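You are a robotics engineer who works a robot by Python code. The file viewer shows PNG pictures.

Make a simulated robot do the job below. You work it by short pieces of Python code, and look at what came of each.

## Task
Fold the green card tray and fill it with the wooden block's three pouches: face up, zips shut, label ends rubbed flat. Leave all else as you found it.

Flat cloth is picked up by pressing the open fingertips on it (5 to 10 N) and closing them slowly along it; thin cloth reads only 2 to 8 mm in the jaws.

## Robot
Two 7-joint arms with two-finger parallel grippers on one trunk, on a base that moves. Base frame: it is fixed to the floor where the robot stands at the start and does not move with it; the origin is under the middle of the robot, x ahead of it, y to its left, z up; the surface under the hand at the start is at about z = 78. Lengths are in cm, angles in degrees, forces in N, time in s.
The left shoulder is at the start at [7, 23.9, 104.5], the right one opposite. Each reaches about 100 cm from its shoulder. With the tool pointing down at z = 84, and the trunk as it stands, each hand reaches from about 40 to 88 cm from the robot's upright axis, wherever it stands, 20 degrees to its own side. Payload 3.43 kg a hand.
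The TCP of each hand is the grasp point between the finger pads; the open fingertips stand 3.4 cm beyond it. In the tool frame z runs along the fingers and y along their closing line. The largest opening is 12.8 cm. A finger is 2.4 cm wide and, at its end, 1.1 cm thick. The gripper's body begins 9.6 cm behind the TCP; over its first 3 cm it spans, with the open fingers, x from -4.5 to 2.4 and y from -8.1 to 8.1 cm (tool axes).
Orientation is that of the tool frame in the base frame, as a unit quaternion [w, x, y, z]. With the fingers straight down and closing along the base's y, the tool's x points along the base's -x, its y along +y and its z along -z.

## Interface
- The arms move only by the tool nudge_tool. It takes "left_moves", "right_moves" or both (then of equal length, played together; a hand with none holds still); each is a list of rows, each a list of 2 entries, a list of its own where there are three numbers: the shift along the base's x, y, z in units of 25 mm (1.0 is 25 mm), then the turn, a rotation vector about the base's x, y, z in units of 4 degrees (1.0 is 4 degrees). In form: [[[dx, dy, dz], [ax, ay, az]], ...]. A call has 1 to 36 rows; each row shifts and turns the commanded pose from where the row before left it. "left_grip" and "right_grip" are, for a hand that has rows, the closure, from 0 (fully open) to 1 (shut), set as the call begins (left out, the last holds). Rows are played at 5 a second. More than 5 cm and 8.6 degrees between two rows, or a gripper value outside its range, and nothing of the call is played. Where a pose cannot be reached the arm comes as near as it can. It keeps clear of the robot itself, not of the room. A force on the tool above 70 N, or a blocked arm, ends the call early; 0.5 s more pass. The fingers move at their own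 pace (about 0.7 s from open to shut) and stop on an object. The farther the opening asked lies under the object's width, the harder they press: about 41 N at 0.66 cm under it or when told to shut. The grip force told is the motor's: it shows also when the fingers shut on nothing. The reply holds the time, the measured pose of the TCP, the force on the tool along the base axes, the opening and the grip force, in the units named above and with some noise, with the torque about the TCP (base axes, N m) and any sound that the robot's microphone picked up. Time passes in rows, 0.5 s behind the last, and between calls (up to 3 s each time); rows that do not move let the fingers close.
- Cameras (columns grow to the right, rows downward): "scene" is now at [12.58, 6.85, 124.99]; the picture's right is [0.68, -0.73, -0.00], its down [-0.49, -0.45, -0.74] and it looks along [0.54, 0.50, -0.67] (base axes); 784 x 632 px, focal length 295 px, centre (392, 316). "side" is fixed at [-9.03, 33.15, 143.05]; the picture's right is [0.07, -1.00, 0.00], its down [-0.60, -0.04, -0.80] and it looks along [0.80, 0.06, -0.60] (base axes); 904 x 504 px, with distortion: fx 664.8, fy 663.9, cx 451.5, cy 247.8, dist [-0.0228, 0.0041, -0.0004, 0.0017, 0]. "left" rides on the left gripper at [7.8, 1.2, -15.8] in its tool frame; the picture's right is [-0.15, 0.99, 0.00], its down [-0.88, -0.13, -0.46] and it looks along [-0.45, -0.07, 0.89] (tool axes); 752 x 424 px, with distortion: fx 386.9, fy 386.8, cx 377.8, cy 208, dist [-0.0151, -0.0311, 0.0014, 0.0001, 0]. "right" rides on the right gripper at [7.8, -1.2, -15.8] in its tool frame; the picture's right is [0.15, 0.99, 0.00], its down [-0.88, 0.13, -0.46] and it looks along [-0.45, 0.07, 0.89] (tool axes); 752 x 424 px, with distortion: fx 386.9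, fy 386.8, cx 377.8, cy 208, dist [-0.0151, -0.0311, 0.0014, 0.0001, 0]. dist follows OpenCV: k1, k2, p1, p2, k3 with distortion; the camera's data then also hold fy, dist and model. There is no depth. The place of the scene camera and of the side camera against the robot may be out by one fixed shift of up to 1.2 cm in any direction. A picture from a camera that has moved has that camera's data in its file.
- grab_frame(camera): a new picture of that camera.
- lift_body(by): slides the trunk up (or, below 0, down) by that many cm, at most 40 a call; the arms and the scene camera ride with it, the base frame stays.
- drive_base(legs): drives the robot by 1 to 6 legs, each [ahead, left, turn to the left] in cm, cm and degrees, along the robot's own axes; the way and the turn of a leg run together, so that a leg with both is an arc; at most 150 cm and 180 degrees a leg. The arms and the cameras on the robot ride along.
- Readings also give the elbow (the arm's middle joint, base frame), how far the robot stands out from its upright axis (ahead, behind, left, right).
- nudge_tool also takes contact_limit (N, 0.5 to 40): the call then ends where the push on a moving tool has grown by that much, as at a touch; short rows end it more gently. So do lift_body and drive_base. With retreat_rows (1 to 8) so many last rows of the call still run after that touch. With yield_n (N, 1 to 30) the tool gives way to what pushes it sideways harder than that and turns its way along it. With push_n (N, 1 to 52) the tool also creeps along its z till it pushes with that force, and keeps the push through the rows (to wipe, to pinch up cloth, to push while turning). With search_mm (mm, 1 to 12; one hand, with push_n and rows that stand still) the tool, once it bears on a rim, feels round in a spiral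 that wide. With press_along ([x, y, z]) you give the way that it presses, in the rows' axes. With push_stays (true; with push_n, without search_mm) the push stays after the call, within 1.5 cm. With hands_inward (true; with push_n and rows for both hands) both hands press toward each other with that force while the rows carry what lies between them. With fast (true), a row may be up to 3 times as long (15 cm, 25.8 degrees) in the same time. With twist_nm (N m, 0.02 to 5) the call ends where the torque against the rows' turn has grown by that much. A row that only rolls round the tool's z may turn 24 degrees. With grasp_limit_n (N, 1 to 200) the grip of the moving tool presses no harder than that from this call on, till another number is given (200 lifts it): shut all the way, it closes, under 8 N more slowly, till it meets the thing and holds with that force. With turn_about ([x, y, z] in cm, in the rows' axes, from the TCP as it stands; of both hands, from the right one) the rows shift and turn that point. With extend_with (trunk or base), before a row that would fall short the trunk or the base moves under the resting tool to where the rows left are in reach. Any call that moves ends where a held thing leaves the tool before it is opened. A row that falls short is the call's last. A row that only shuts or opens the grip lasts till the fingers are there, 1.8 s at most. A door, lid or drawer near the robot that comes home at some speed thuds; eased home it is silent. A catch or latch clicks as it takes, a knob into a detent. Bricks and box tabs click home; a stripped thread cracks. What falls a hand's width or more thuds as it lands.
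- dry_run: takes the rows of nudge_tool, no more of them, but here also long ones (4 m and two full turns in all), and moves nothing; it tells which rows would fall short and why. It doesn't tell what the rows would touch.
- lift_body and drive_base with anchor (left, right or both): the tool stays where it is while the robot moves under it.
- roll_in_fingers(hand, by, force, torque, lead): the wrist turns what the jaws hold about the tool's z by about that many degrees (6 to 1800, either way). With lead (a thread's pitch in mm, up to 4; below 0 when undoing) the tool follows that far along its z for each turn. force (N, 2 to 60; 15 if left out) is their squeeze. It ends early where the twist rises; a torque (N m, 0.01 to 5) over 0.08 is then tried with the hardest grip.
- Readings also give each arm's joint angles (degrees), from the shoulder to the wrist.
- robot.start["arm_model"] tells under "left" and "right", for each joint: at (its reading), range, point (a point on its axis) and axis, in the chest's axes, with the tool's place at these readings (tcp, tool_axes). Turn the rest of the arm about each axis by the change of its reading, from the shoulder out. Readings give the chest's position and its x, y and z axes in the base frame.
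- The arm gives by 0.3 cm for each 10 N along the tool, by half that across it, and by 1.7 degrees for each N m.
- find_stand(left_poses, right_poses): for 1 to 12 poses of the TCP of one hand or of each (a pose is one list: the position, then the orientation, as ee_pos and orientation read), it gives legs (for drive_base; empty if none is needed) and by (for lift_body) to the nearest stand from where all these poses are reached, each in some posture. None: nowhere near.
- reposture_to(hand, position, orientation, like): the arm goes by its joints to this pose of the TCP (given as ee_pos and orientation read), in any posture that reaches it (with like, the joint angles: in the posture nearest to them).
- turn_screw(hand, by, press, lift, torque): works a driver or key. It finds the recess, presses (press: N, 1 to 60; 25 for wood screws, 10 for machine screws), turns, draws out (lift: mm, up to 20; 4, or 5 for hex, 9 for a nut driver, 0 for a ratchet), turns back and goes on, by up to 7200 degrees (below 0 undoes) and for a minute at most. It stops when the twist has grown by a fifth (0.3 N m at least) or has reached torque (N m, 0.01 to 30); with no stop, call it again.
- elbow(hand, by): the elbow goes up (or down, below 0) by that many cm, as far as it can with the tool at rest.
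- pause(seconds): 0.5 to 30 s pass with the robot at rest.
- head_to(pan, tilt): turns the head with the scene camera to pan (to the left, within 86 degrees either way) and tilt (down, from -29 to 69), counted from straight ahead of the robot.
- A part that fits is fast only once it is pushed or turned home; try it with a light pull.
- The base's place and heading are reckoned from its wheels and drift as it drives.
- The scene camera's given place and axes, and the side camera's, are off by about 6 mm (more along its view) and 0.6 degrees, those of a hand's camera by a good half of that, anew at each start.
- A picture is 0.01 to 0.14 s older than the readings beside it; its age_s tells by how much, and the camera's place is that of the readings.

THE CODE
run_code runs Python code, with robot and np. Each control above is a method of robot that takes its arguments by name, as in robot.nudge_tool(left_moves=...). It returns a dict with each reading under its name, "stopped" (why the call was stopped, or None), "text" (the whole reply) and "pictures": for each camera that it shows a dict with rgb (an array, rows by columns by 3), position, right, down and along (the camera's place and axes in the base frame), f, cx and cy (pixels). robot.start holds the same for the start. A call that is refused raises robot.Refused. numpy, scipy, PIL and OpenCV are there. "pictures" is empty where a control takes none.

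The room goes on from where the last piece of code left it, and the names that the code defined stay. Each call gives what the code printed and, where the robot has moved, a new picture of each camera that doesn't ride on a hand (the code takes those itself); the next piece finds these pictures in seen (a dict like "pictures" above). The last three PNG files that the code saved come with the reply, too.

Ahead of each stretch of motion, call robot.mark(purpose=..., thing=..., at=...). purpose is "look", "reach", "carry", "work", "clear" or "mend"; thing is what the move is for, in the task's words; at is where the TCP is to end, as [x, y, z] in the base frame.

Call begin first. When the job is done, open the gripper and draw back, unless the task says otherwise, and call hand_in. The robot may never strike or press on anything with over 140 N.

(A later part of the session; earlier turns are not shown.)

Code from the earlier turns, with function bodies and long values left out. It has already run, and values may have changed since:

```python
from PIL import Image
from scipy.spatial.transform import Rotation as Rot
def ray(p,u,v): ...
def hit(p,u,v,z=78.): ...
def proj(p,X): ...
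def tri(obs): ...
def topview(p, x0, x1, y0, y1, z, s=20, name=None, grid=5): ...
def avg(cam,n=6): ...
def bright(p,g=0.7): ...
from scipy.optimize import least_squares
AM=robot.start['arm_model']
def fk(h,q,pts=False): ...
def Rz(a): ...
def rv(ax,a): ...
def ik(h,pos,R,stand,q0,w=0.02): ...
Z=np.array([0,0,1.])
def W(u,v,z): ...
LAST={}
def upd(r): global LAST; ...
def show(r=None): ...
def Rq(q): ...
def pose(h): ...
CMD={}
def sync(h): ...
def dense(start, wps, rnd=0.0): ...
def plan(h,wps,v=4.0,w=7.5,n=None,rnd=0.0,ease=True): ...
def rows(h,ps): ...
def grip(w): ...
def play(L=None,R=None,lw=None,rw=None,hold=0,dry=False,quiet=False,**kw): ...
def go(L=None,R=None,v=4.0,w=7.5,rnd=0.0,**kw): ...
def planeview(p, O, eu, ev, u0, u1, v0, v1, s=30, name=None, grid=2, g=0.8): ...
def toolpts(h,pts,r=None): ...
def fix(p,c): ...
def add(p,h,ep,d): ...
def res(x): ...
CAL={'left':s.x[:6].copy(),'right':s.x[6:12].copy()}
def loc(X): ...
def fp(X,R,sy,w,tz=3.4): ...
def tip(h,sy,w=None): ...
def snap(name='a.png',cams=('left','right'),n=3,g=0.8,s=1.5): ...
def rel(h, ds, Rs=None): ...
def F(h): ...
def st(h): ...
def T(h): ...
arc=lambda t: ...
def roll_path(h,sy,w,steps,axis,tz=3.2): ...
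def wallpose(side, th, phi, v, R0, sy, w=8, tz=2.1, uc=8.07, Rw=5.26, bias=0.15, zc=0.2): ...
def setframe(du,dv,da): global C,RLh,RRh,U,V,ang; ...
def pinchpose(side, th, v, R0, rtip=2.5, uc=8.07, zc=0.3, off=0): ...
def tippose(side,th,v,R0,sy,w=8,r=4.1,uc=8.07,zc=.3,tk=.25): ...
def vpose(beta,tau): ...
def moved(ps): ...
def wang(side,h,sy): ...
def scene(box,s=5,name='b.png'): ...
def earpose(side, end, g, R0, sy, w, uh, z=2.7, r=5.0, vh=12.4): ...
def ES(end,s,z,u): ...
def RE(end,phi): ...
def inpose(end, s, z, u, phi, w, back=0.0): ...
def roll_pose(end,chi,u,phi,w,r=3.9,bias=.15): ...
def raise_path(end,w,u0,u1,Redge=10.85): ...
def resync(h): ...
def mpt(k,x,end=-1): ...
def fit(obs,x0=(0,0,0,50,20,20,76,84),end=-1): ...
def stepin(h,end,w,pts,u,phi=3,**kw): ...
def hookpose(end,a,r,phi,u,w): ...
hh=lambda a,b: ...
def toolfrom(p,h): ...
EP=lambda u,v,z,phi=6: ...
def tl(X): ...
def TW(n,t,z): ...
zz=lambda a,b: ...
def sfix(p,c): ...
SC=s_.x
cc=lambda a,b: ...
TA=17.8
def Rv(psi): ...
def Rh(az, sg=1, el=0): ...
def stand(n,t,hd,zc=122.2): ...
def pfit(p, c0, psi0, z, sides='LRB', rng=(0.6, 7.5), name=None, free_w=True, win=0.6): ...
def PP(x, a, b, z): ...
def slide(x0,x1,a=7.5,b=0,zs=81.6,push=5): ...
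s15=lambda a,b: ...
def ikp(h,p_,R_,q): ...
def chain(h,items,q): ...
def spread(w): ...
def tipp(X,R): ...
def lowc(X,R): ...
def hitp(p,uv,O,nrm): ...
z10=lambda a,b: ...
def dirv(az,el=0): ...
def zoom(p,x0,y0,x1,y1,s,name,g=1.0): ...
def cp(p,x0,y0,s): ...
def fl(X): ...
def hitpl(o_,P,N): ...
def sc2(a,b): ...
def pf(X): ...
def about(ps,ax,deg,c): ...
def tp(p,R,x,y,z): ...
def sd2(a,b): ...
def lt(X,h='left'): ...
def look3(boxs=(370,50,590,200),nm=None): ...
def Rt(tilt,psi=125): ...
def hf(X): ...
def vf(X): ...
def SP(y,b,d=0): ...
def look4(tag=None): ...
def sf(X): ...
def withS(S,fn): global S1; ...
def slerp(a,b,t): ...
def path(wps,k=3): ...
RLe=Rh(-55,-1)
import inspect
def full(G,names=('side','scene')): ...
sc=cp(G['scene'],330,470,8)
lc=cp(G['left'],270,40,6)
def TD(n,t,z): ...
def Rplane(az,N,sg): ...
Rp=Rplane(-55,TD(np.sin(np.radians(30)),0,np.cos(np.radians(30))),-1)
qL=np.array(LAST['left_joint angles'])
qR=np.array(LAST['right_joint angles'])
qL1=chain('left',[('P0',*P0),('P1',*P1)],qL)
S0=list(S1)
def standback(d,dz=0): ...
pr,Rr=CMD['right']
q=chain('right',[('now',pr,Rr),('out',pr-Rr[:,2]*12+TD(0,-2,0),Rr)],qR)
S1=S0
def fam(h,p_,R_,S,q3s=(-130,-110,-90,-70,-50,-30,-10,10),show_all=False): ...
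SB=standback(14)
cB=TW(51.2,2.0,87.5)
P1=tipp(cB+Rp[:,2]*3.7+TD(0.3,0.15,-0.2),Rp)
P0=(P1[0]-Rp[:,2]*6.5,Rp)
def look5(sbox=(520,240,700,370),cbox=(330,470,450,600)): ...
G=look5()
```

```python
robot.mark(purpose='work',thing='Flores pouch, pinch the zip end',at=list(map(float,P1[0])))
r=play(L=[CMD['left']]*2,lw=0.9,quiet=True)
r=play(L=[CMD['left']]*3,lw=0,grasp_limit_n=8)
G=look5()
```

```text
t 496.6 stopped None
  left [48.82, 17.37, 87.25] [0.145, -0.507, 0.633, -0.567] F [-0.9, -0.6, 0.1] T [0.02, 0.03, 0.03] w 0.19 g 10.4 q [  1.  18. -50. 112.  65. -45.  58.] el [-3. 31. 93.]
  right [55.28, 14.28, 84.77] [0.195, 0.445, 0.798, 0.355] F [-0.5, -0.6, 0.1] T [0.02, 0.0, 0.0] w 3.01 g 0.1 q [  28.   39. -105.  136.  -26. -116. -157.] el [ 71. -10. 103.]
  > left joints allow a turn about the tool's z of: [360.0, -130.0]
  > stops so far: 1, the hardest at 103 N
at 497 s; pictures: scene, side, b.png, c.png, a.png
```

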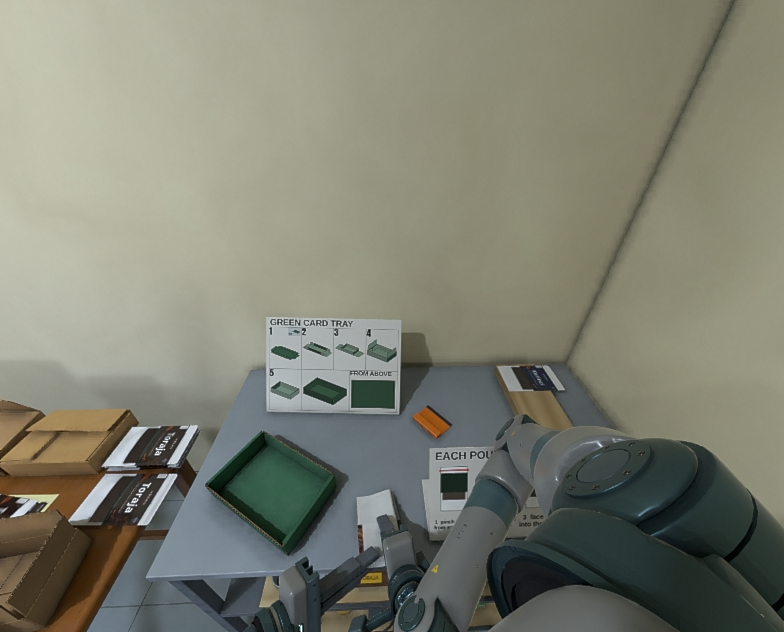

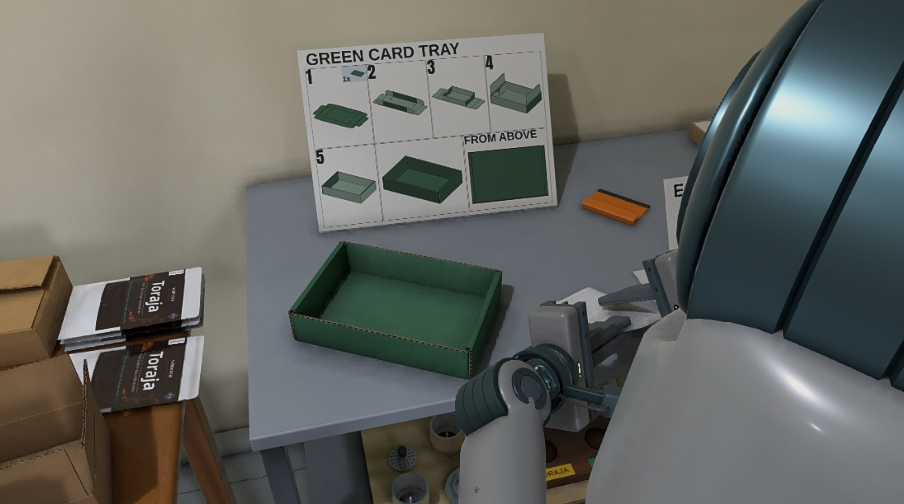

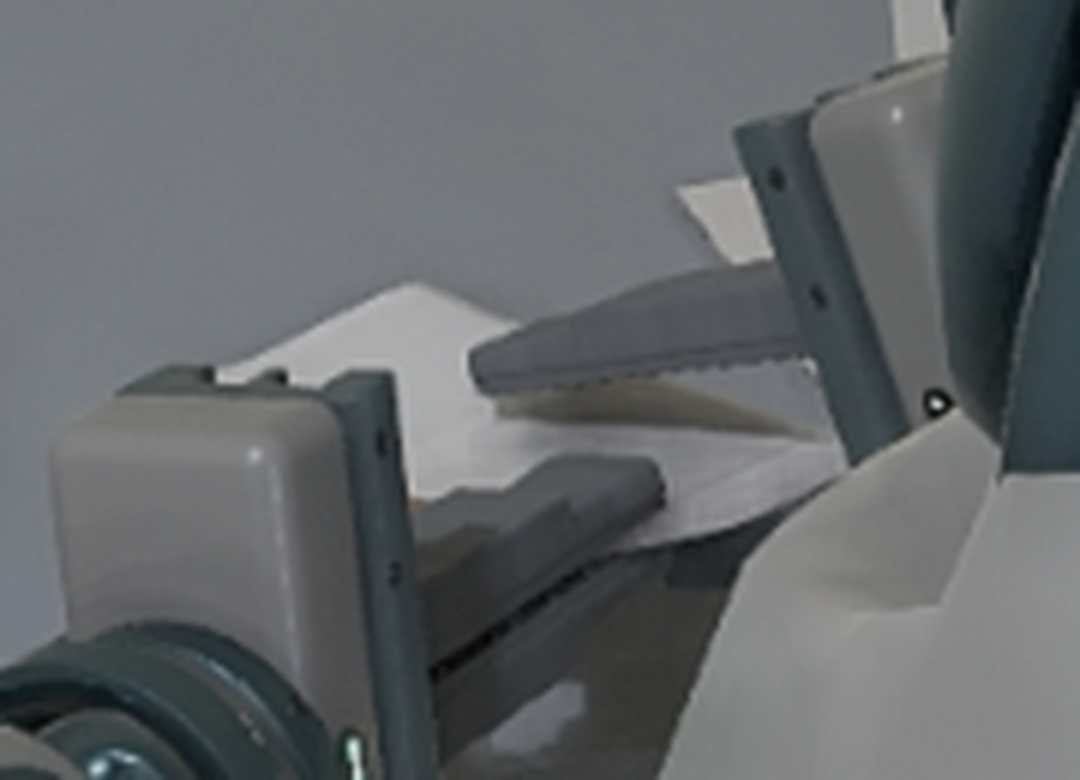

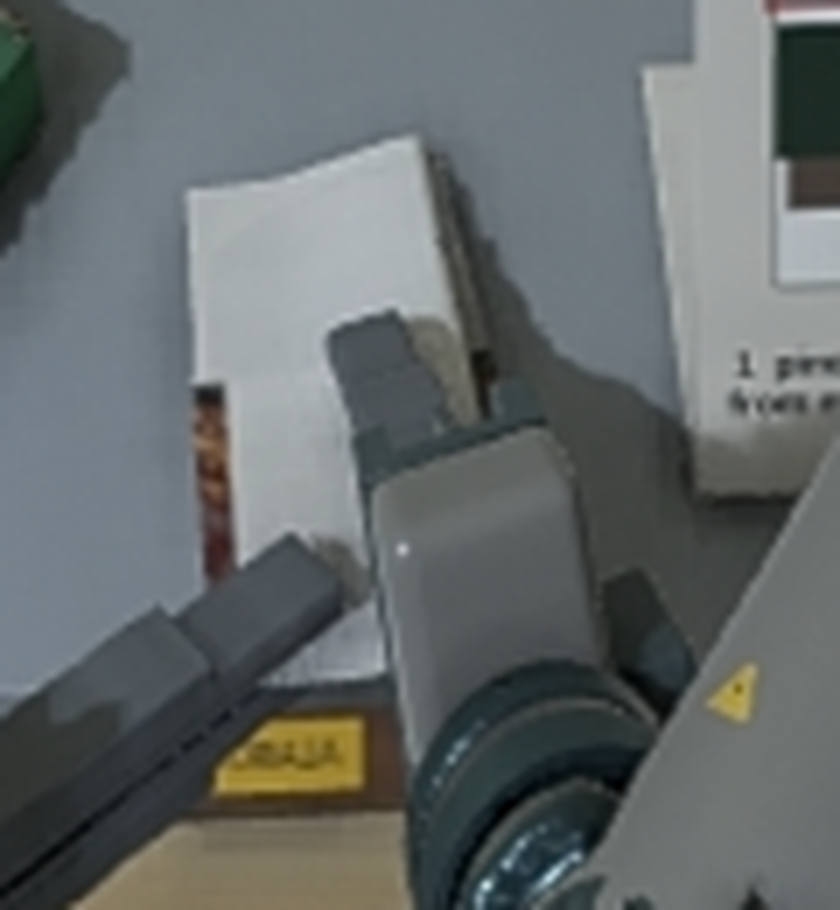

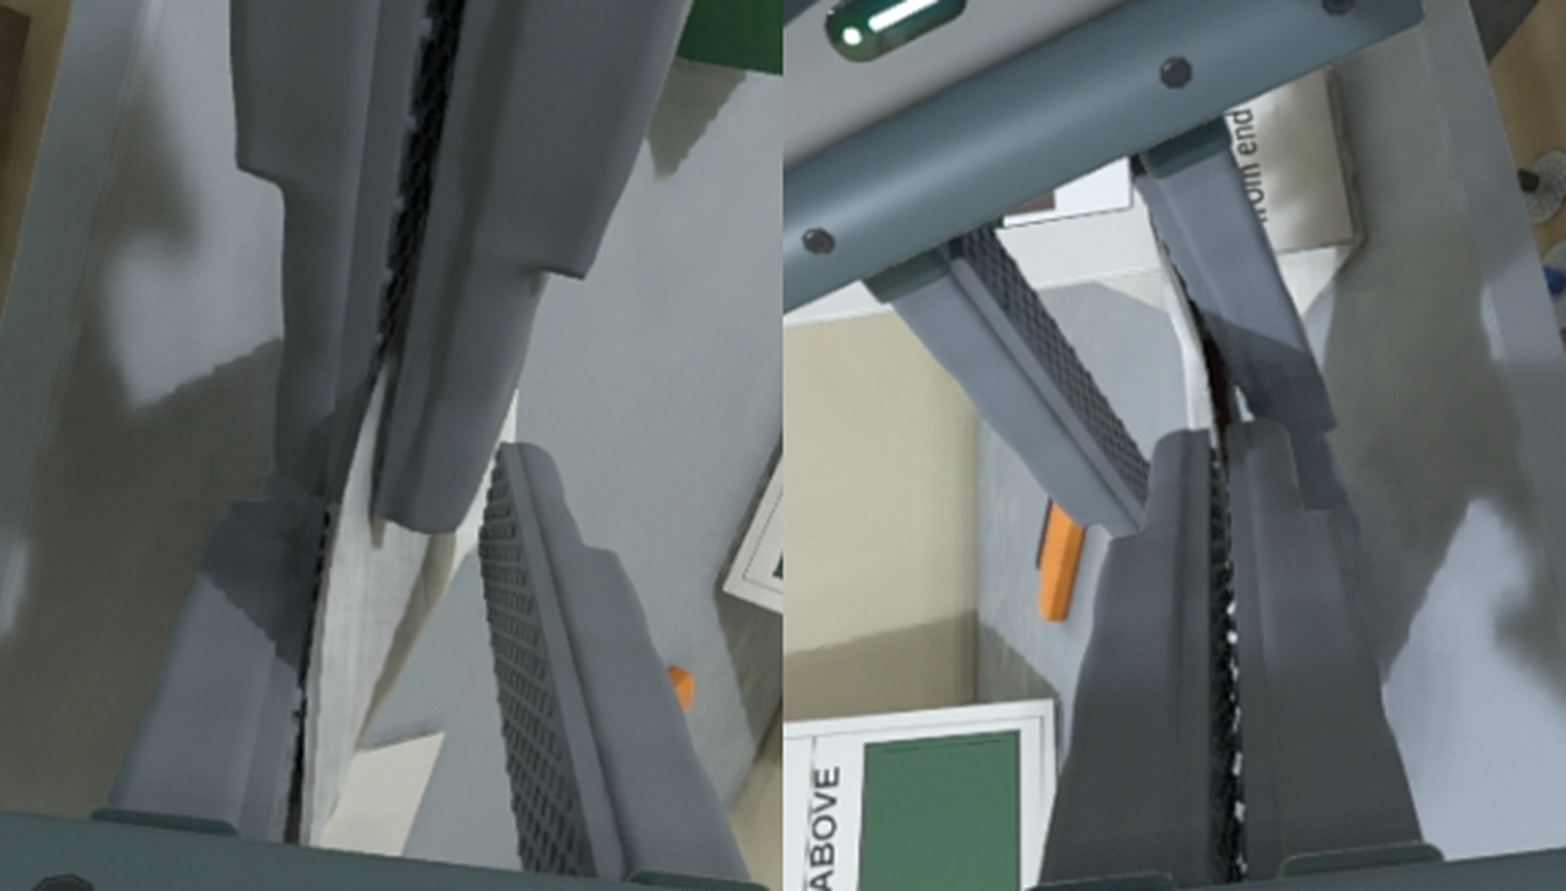

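```python
robot.mark(purpose='mend',thing='Flores pouch, room for the right arm to leave it',at=list(map(float,CMD['right'][0])))
r=upd(robot.drive_base(legs=[[-14,0,0]],anchor='both')); show(r)
print(r['robot x, y, heading'],r['chest position'])
S1=(r['robot x, y, heading'][0],r['robot x, y, heading'][1],r['robot x, y, heading'][2],r['chest position'][2]-0.3)
for h in ('left','right'): print(h,(pose(h)[0]-CMD[h][0]).round(2), tl(LAST[h+'_elbow']))
G=look5(cbox=(330,420,450,550))
```

```text
t 500.4 stopped None
  left [48.81, 17.27, 87.09] [0.144, -0.506, 0.634, -0.567] F [-0.7, -0.2, 0.3] T [-0.02, -0.02, 0.0] w 0.19 g 10.2 q [ 16.  14. -46.  95.  80. -49.  50.] el [-2. 26. 94.]
  right [55.23, 14.34, 84.7] [0.194, 0.445, 0.799, 0.355] F [-0.2, -0.3, 0.2] T [-0.03, 0.01, 0.02] w 3.01 g 0.1 q [  39.   39.  -96.  126.  -10. -102. -160.] el [ 66. -16. 106.]
  > stops so far: 1, the hardest at 103 N
[9.93, -9.59, 52.6] [10.32, -9.45, 134.14]
left [ 0.21 -0.35 -0.12] [ 5.61 25.64 94.12]
right [-0.04 -0.14  0.12] [ 57.55 -35.77 106.47]
at 501 s; pictures: scene, side, b.png, c.png, a.png
```

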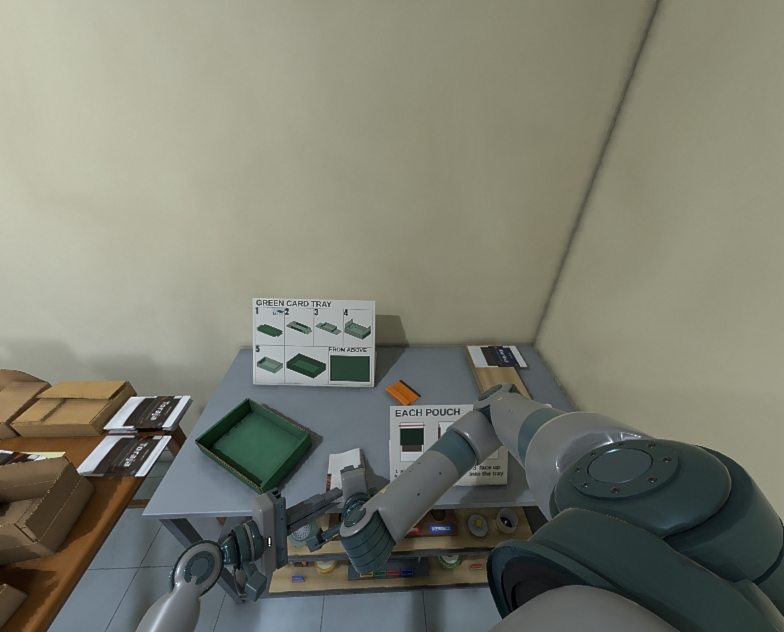

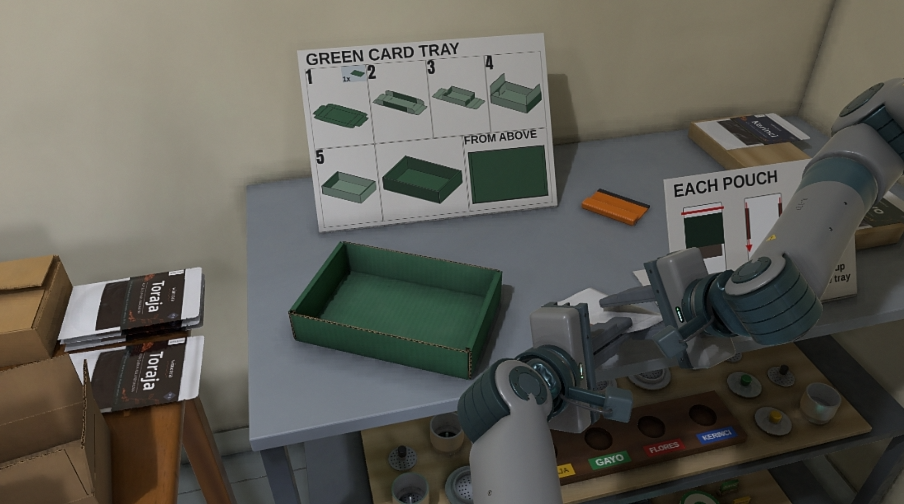

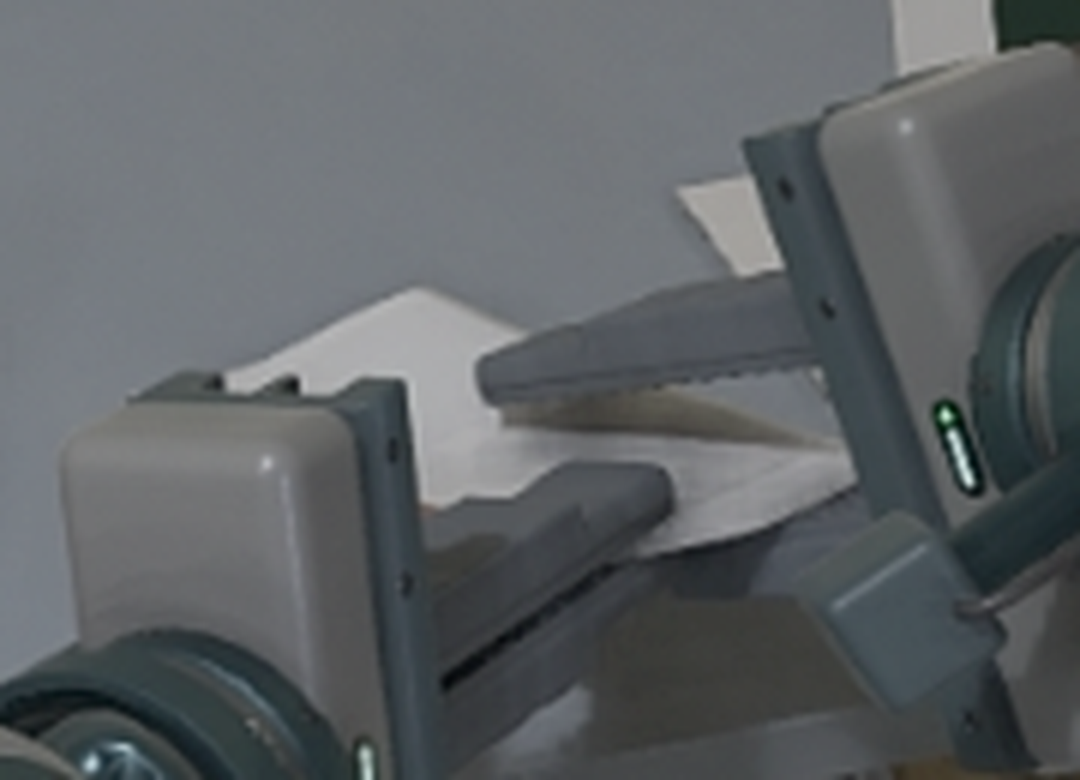

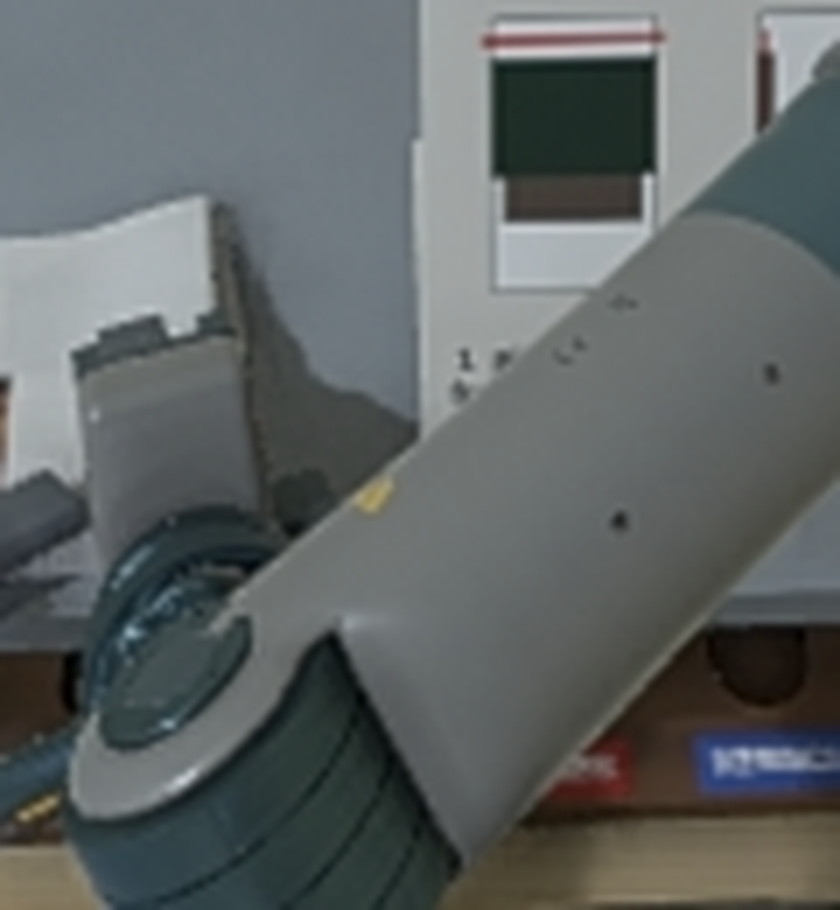

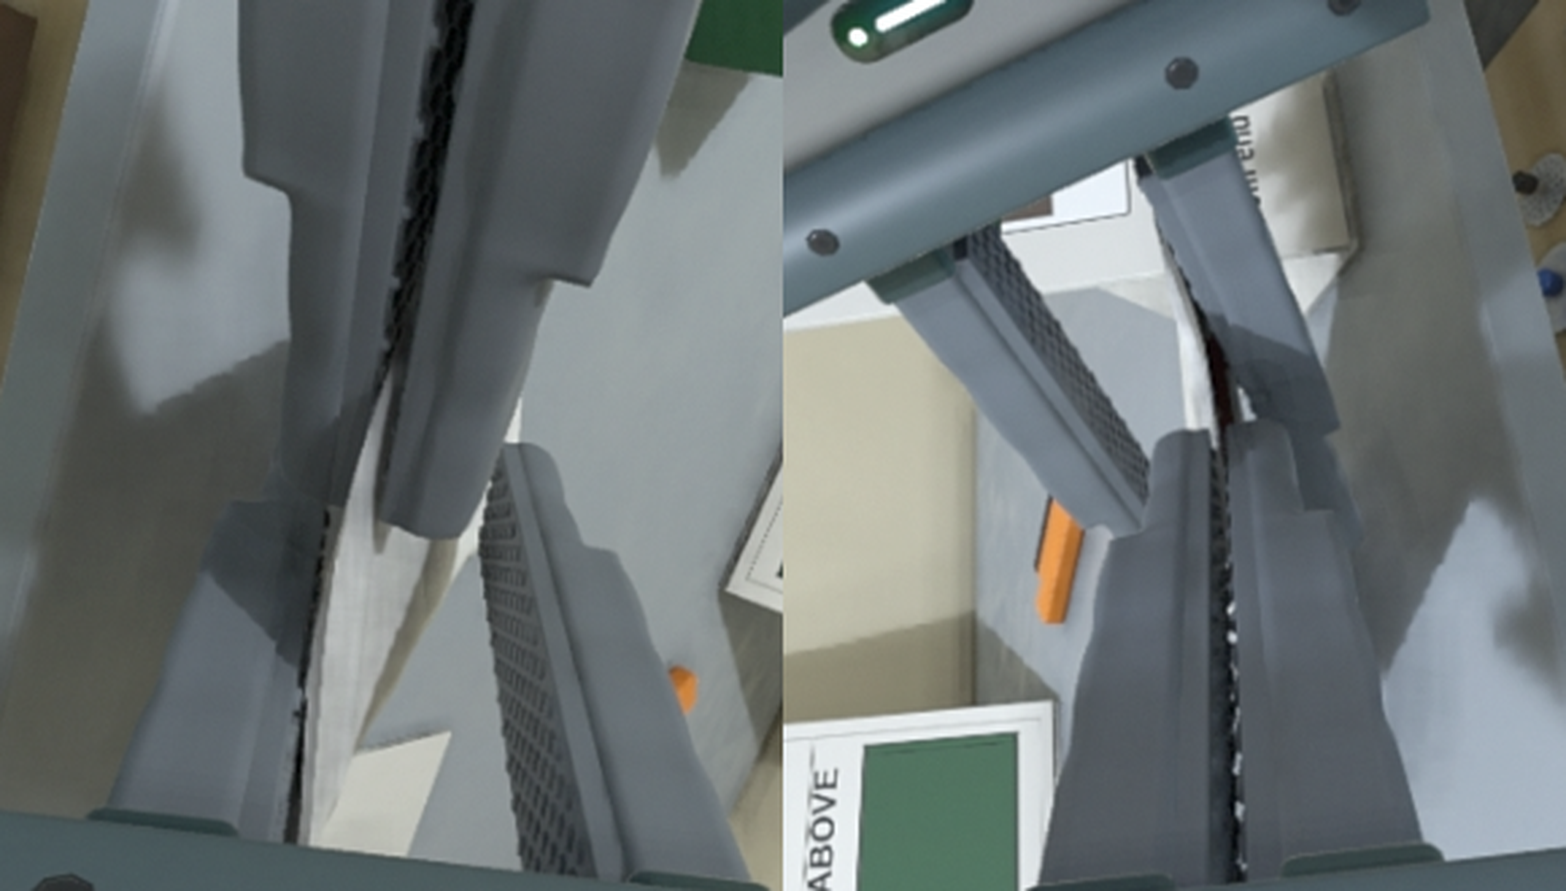

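```python
sync('left'); sync('right')
def lowpad(X,R,w,sg=1): # pose from the lower finger's pad tip
    return (np.array(X)-R[:,2]*3.4+sg*R[:,1]*w/2,R)
print(tl(tip('right',-1)))
Ra=Rh(10,1,36)
W1=lowpad(TW(58.0,-7.3,81.3),Ra,3.0)
chain('right',[('W1',*W1)],np.array(LAST['right_joint angles']))
robot.mark(purpose='mend',thing='Flores pouch, spread its drooping side',at=list(map(float,W1[0])))
r=go(R=[W1],v=0.7,w=2,contact_limit=5)
def look5(sbox=(520,240,700,370),cbox=(300,420,420,530)):
    G={'side':avg('side',2),'scene':sfix(avg('scene',3),SC),'right':fix(avg('right',1),CAL['right']),'left':fix(avg('left',1),CAL['left'])}
    zoom(G['side'],*sbox,6,'b.png',0.8); zoom(G['scene'],*cbox,7,'c.png',0.9)
    im=np.hstack([G['right']['rgb'][0:330,230:520],G['left']['rgb'][0:330,220:510]]); Image.fromarray((255*(im/255.)**.8).astype(np.uint8)).resize((int(im.shape[1]*2.5),int(im.shape[0]*2.5)),Image.LANCZOS).save('a.png'); return G
G=look5()
```

```text
[58.42 -2.84 81.3 ]
W1       [  37.   41. -100.  126.  -18. -108. -155.] e 0.02 mg 6 elbow [ 57. -37. 106.] wrist [ 37. -11.  98.]
t 503.4 stopped None
  left [48.82, 17.28, 87.07] [0.144, -0.506, 0.634, -0.566] F [0.2, -0.3, 0.1] T [0.01, 0.0, 0.0] w 0.19 g 10.1 q [ 16.  14. -46.  95.  80. -49.  50.] el [-2. 26. 94.]
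  right [56.04, 9.96, 84.42] [0.233, 0.461, 0.763, 0.388] F [-0.4, -0.1, 0.5] T [-0.02, -0.02, -0.04] w 3.01 g 0.0 q [  35.   41.  -99.  126.  -19. -108. -156.] el [ 65. -19. 106.]
  > right joints allow a turn about the tool's z of: [320.0, -60.0]
  > stops so far: 1, the hardest at 103 N
at 504 s; pictures: scene, side, b.png, c.png, a.png
```

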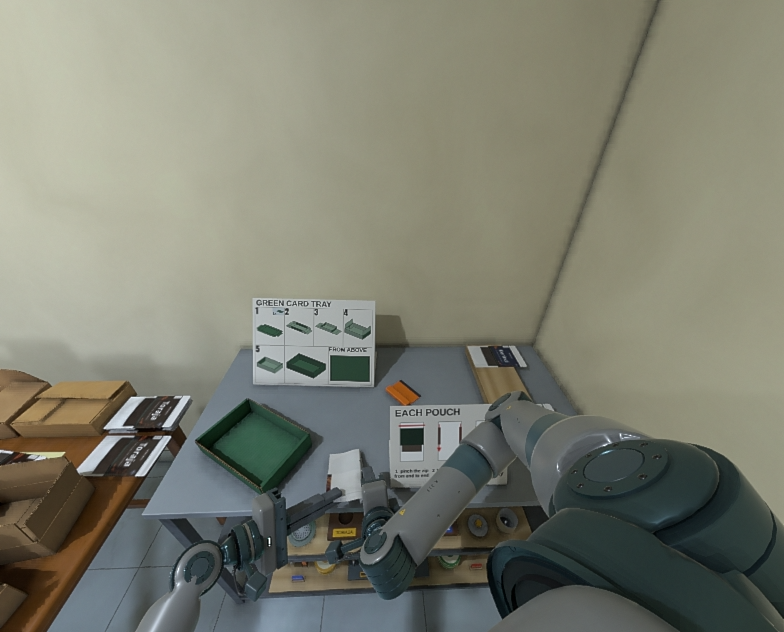

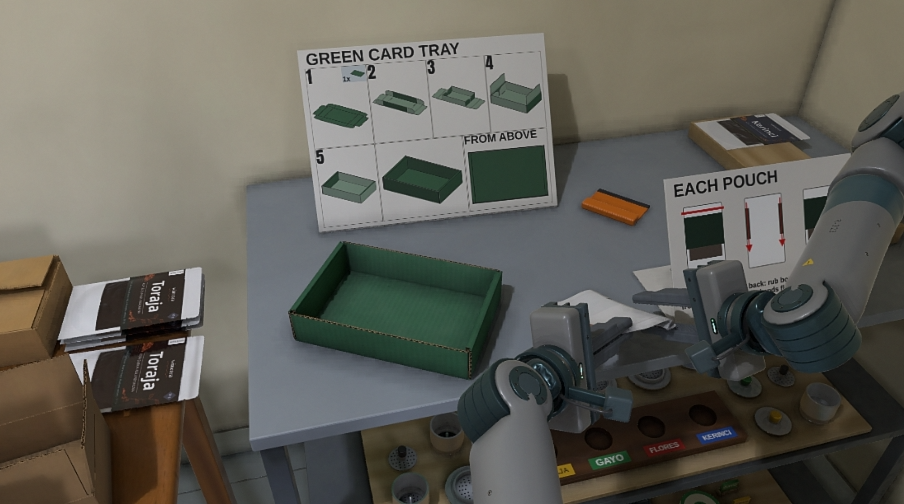

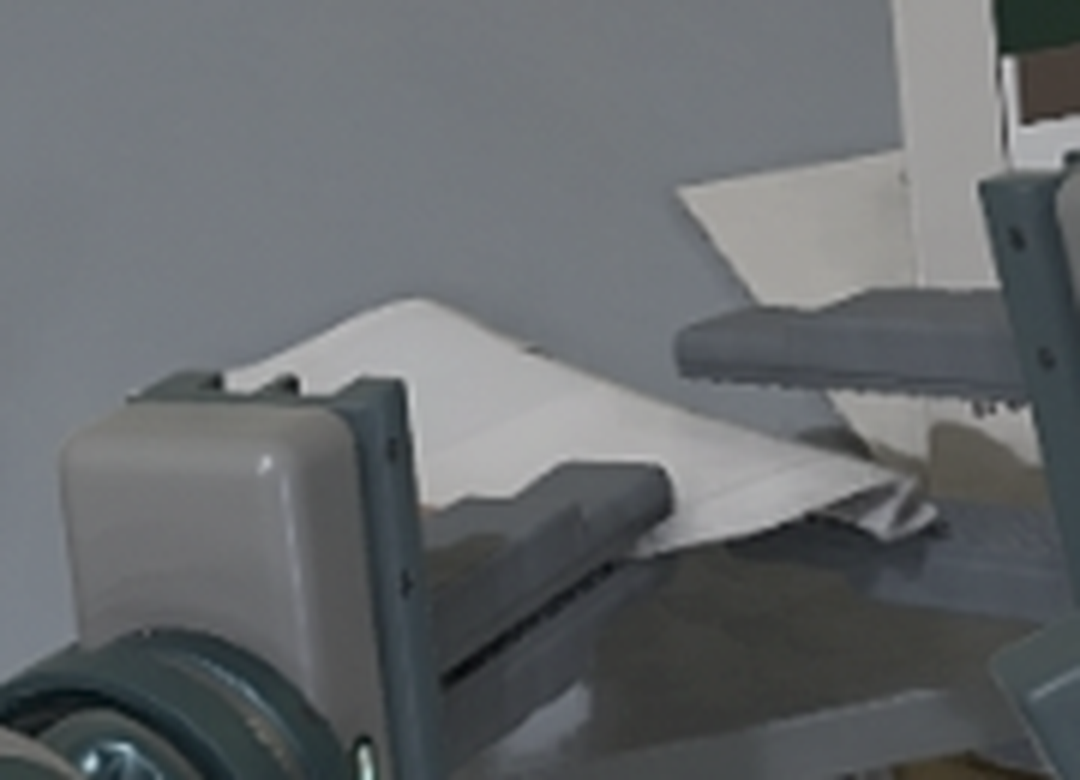

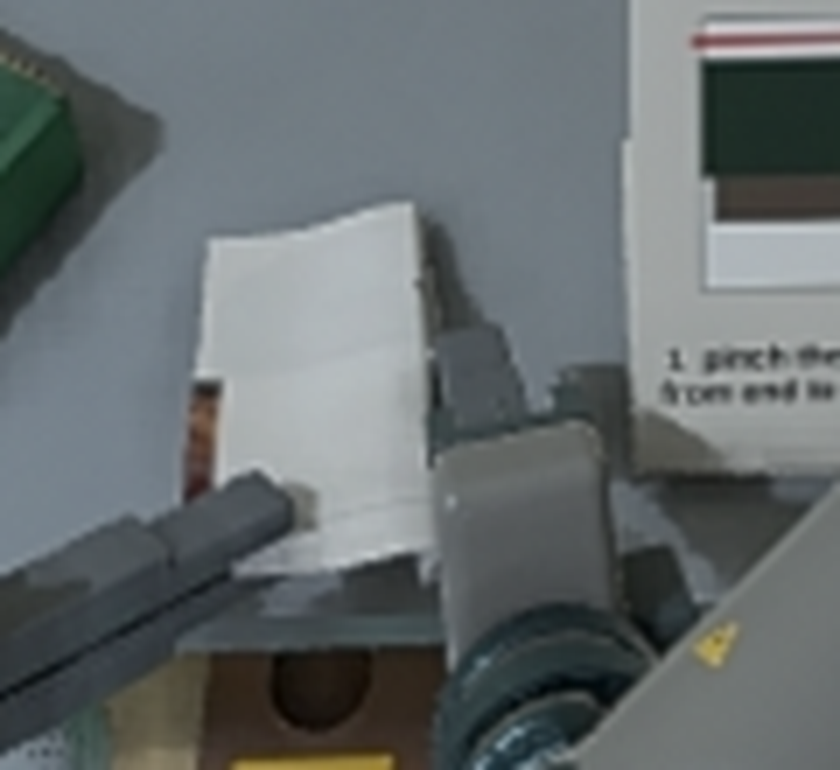

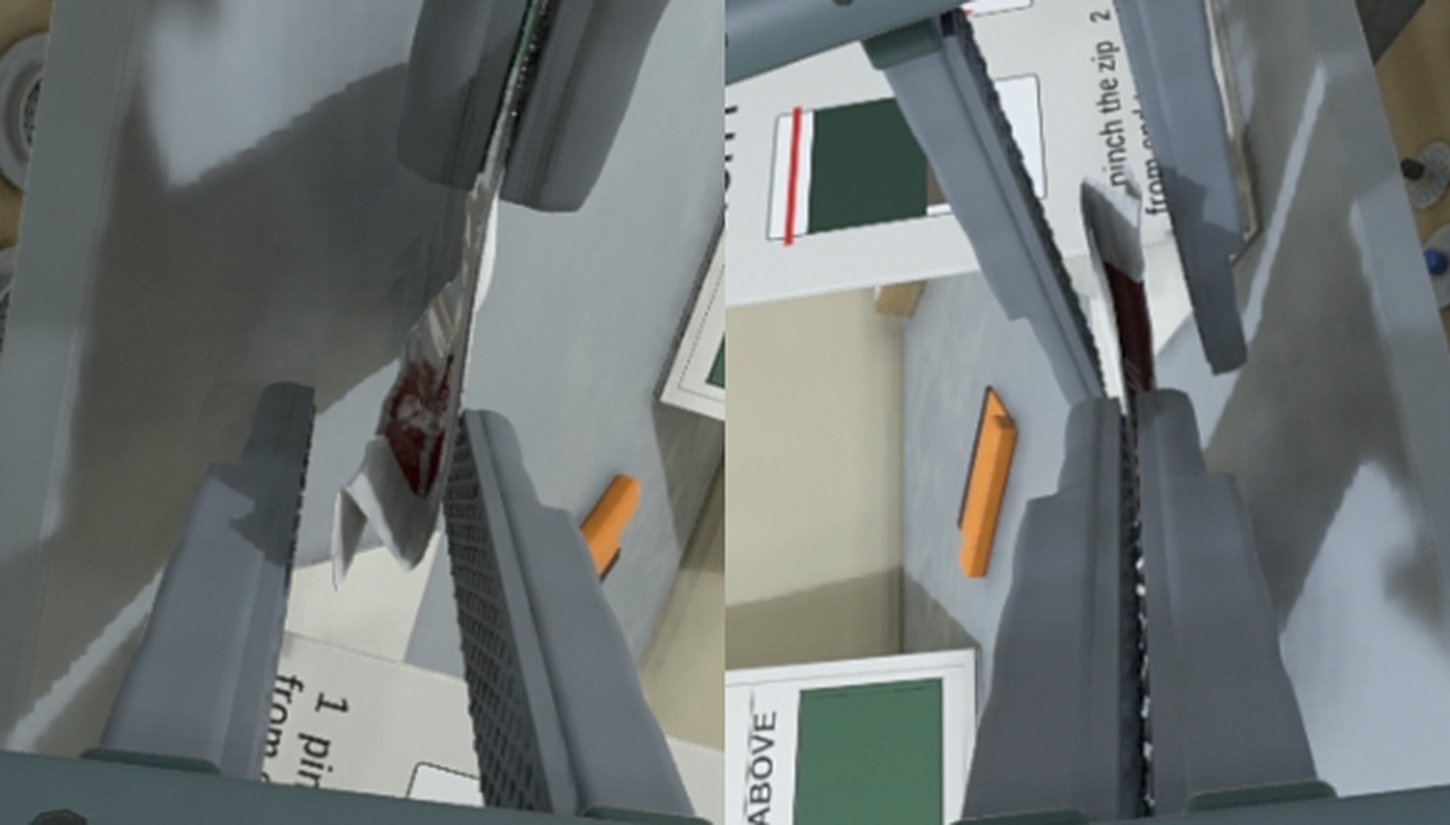

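```python
G['right']=fix(avg('right',3),CAL['right']); G['side']=avg('side',6); G['left']=fix(avg('left',3),CAL['left'])
zoom(G['right'],320,50,470,260,6,'a.png',0.65); zoom(G['side'],560,275,700,355,10,'b.png',0.8); zoom(G['left'],320,50,450,190,8,'c.png',0.65)
```

```text
at 504 s; pictures: a.png, b.png, c.png
```

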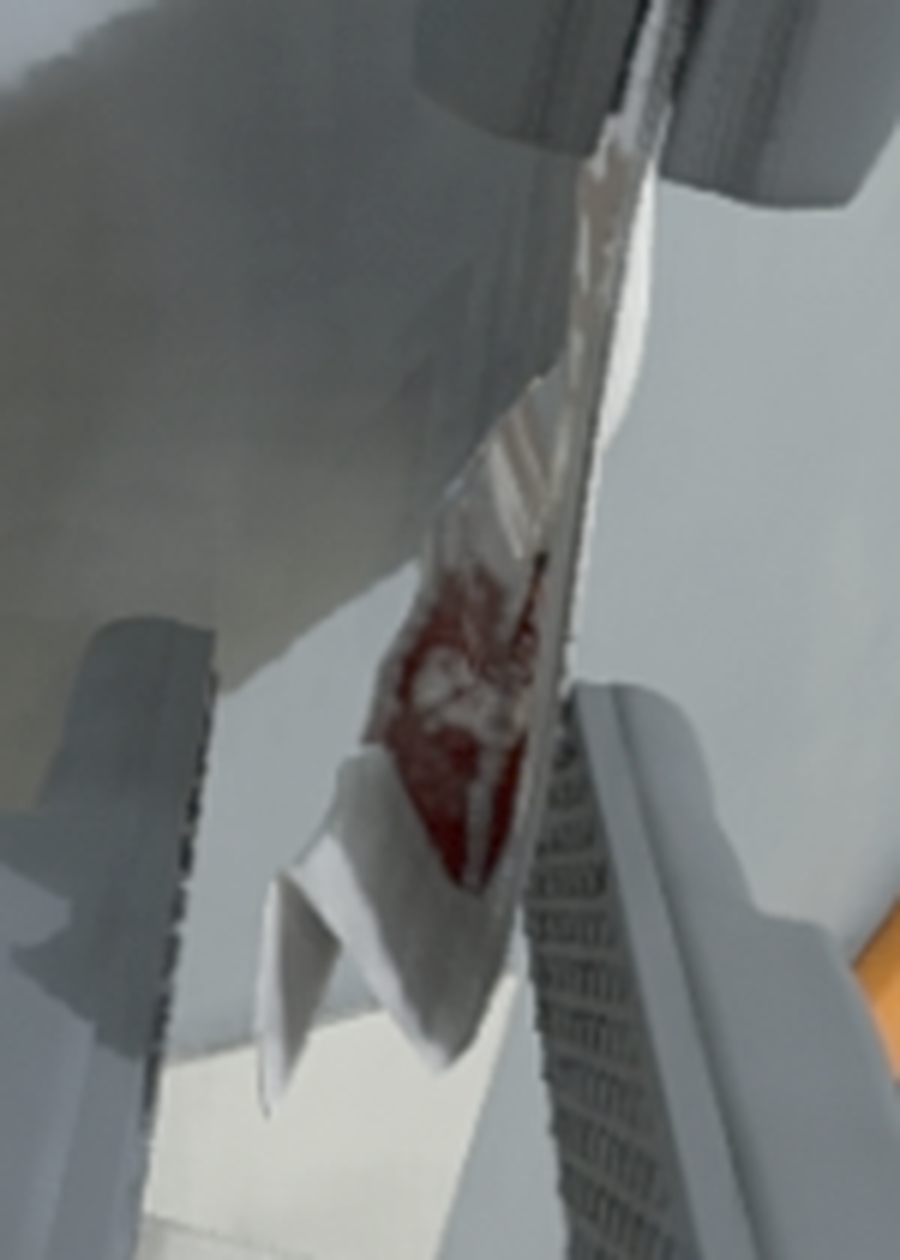

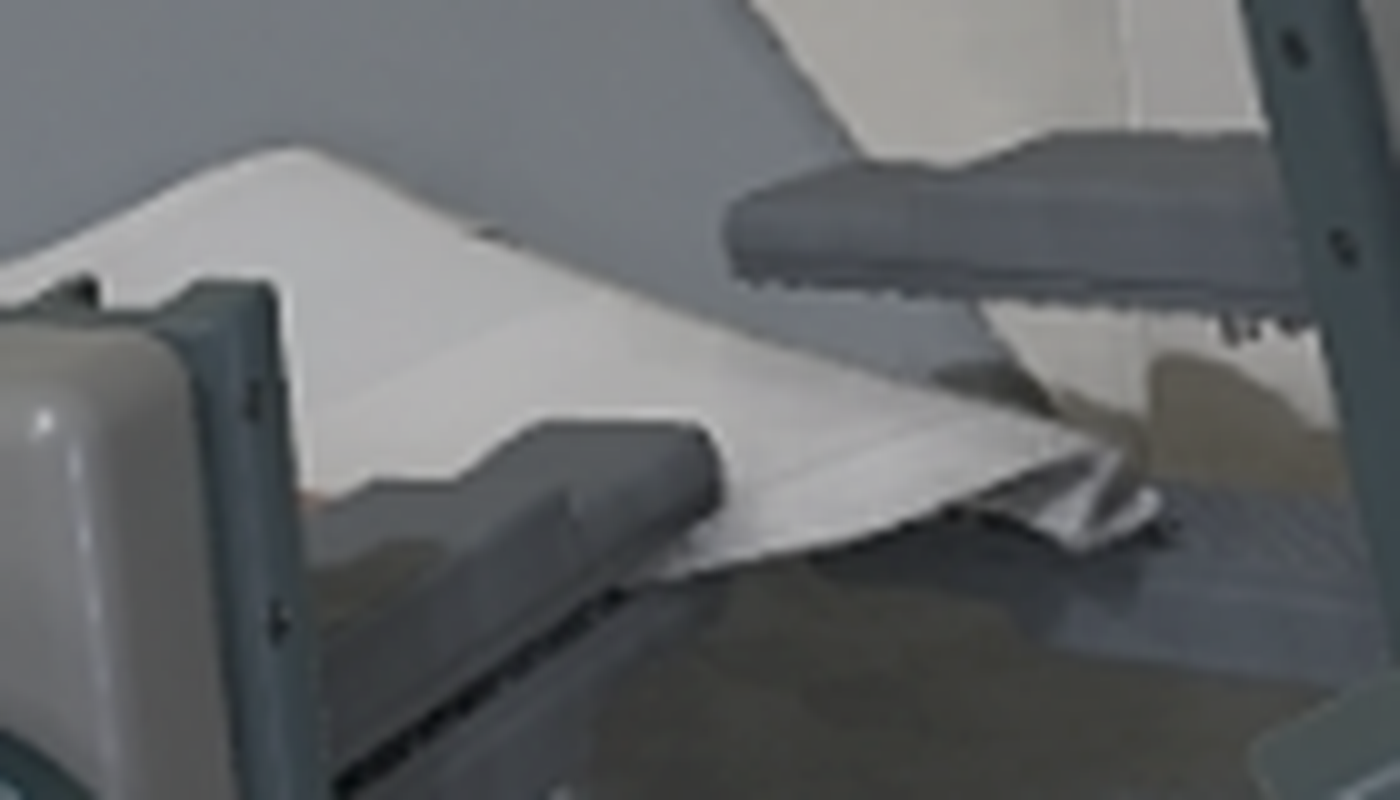

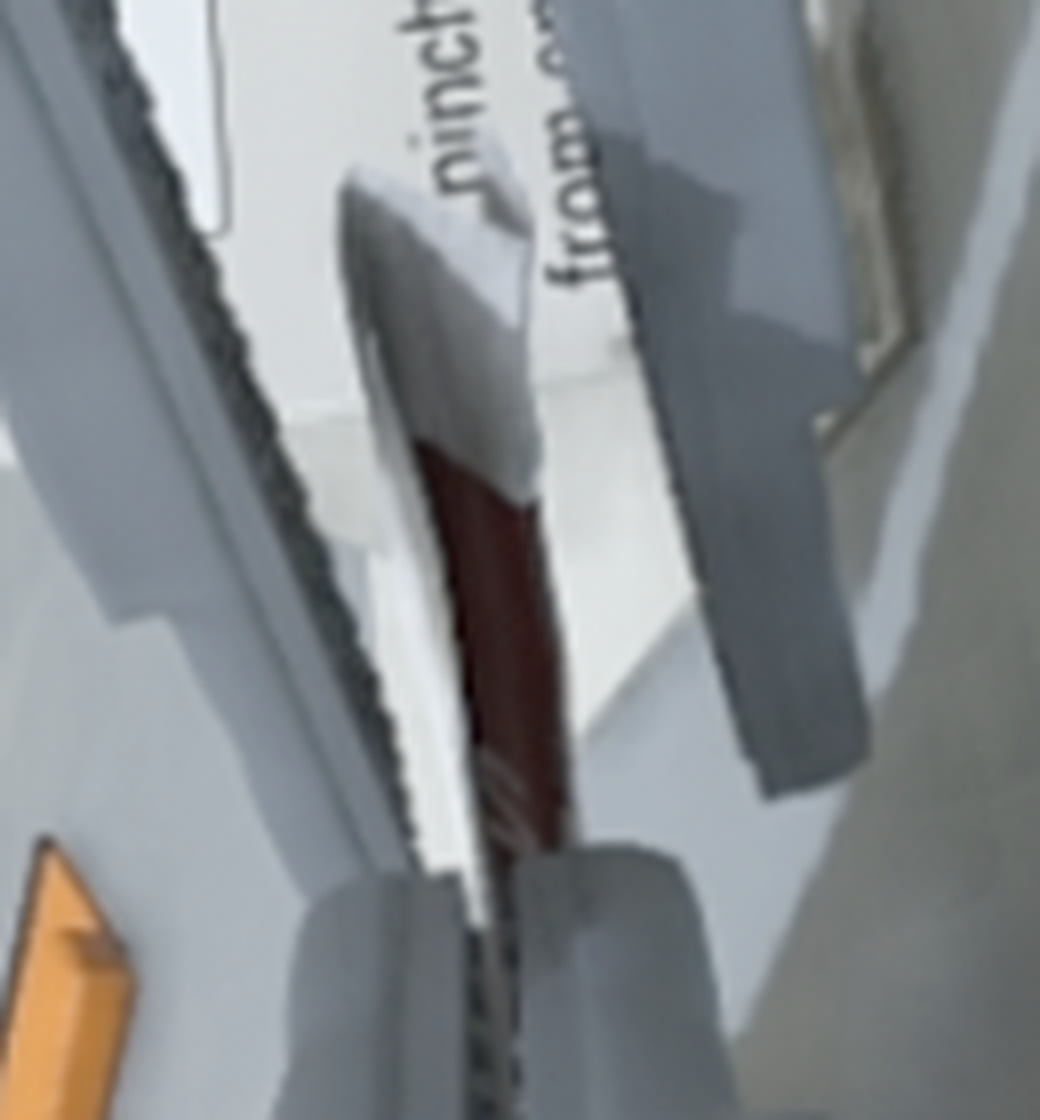

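```python
def hz(az): return TD(np.cos(np.radians(az)),np.sin(np.radians(az)),0)
def RM(ax,deg): return Rot.from_rotvec(np.radians(deg)*np.array(ax)/np.linalg.norm(ax)).as_matrix()
pr,Rr=CMD['right']
R1=(pr-Rr[:,2]*7+TD(0,-3.5,-1.0),Rh(16,1,28))
RRe=Rh(50,1,0)
R2=tipp(TW(45,-15,80),RRe)
qR=np.array(LAST['right_joint angles']); qL=np.array(LAST['left_joint angles'])
chain('right',path([CMD['right'],R1,R2],3)+[('zipA',*tipp(TW(52.4,-5,78.4),RRe))],qR)
RH=RM(hz(59),62)@RLe
print(tl(RH[:,2]).round(2))
def pinp(X,R,d=2.0): return (np.array(X)-R[:,2]*(3.4-d),R)   # pose from the pinch point d behind the tips
L1=pinp(TW(62,-1.5,99.5),RH)
L0=slerp(CMD['left'],L1,0.5); L0=(L0[0]+TD(-1.5,0.5,1.0),L0[1])
chain('left',path([CMD['left'],L0,L1],2),qL)
play(R=plan('right',[R1,R2],3,6,None,3),dry=True); play(L=plan('left',[L0,L1],2,5,None,3),dry=True)
```

```text
0.1      [  33.   42. -101.  129.  -25. -110. -158.] e 0.02 mg 4 elbow [ 56. -39. 105.] wrist [ 35. -13.  99.]
0.2      [  29.   43. -101.  132.  -33. -111. -161.] e 0.03 mg 3 elbow [ 54. -41. 104.] wrist [ 33. -16.  99.]
0.3      [  24.   44. -100.  134.  -42. -111. -165.] e 0.03 mg 3 elbow [ 52. -44. 103.] wrist [ 31. -18.  99.]
1.1      [  17.   48. -104.  126.  -62.  -99. -160.] e 0.01 mg 11 elbow [ 50. -48. 104.] wrist [ 28. -24.  93.]
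1.2      [  15.   49. -111.  114.  -78.  -94. -150.] e 0.00 mg 20 elbow [ 49. -49. 104.] wrist [ 27. -30.  86.]
1.3      [  14.   48. -115.  100.  -93.  -94. -141.] e 0.00 mg 20 elbow [ 48. -49. 104.] wrist [ 28. -36.  80.]
zipA     [  22.   43. -110.   96.  -84.  -85. -140.] e 0.00 mg 29 elbow [ 51. -44. 102.] wrist [ 35. -26.  78.]
[ 0.16 -0.57 -0.81]
0.1      [ 23.  12. -49.  99.  70. -59.  67.] e 0.00 mg 34 elbow [10. 27. 96.] wrist [ 43.  19. 102.]
0.2      [ 32.   9. -51. 100.  66. -69.  79.] e 0.00 mg 31 elbow [16. 29. 99.] wrist [ 46.  18. 109.]
1.1      [ 41.   4. -54.  94.  66. -78.  85.] e 0.00 mg 26 elbow [ 23.  28. 103.] wrist [ 52.  15. 115.]
1.2      [ 52.  -2. -58.  84.  69. -85.  88.] e 0.00 mg 20 elbow [ 29.  27. 109.] wrist [ 58.  13. 120.]
every row is in reach
every row is in reach
at 504 s; pictures: scene, side
```

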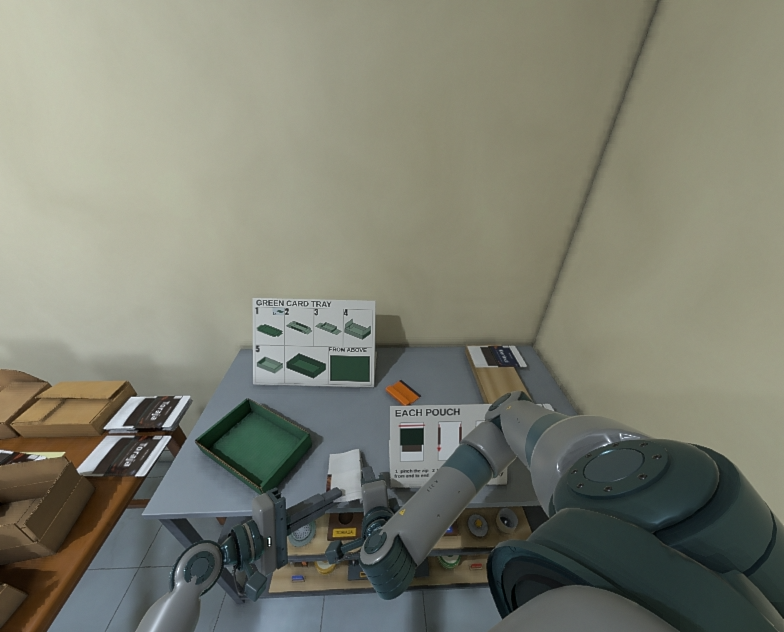

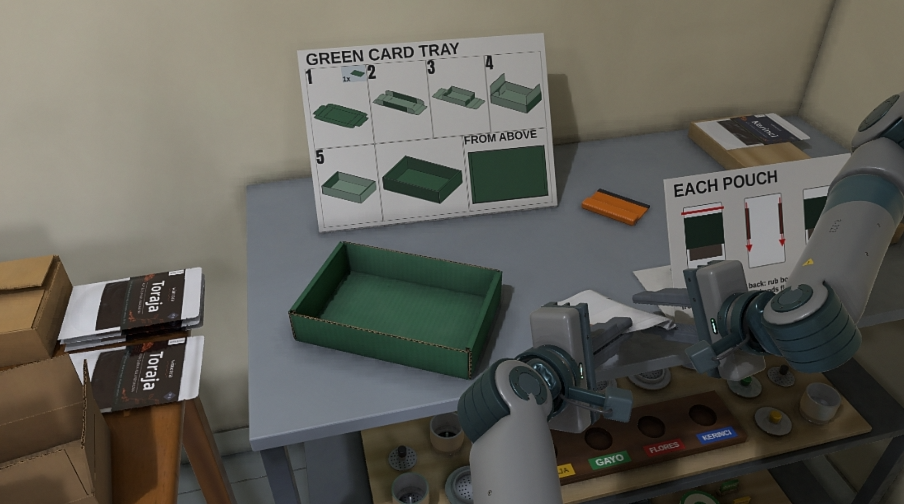

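```python
robot.mark(purpose='clear',thing='Flores pouch',at=list(map(float,R2[0])))
r=go(R=[R1,R2],v=3,w=6,rnd=3,quiet=True)
print(r['stopped'],tl(r['right_elbow']))
robot.mark(purpose='mend',thing='Flores pouch, lift it so the pleat opens',at=list(map(float,L1[0])))
r=go(L=[L0,L1],v=1.6,w=4,rnd=3,hold=3)
G=look5(sbox=(520,170,720,350),cbox=(290,380,420,530))
```

```text
None [ 47.9  -48.66 103.85]
t 510.0 stopped None
  left [59.16, 18.39, 100.8] [-0.009, -0.549, 0.776, -0.311] F [0.8, -0.1, -0.7] T [-0.02, 0.01, 0.0] w 0.19 g 9.8 q [ 51.  -3. -56.  86.  67. -86.  88.] el [ 20.  35. 108.]
  right [46.22, -3.75, 79.95] [0.137, 0.137, 0.695, 0.692] F [-0.1, -0.3, 0.1] T [-0.01, 0.0, 0.02] w 3.01 g 0.0 q [  14.   47. -117.  100.  -93.  -96. -141.] el [ 60. -32. 104.]
  > left joints allow a turn about the tool's z of: [260.0, -90.0]
  > stops so far: 1, the hardest at 103 N
at 510 s; pictures: scene, side, b.png, c.png, a.png
```

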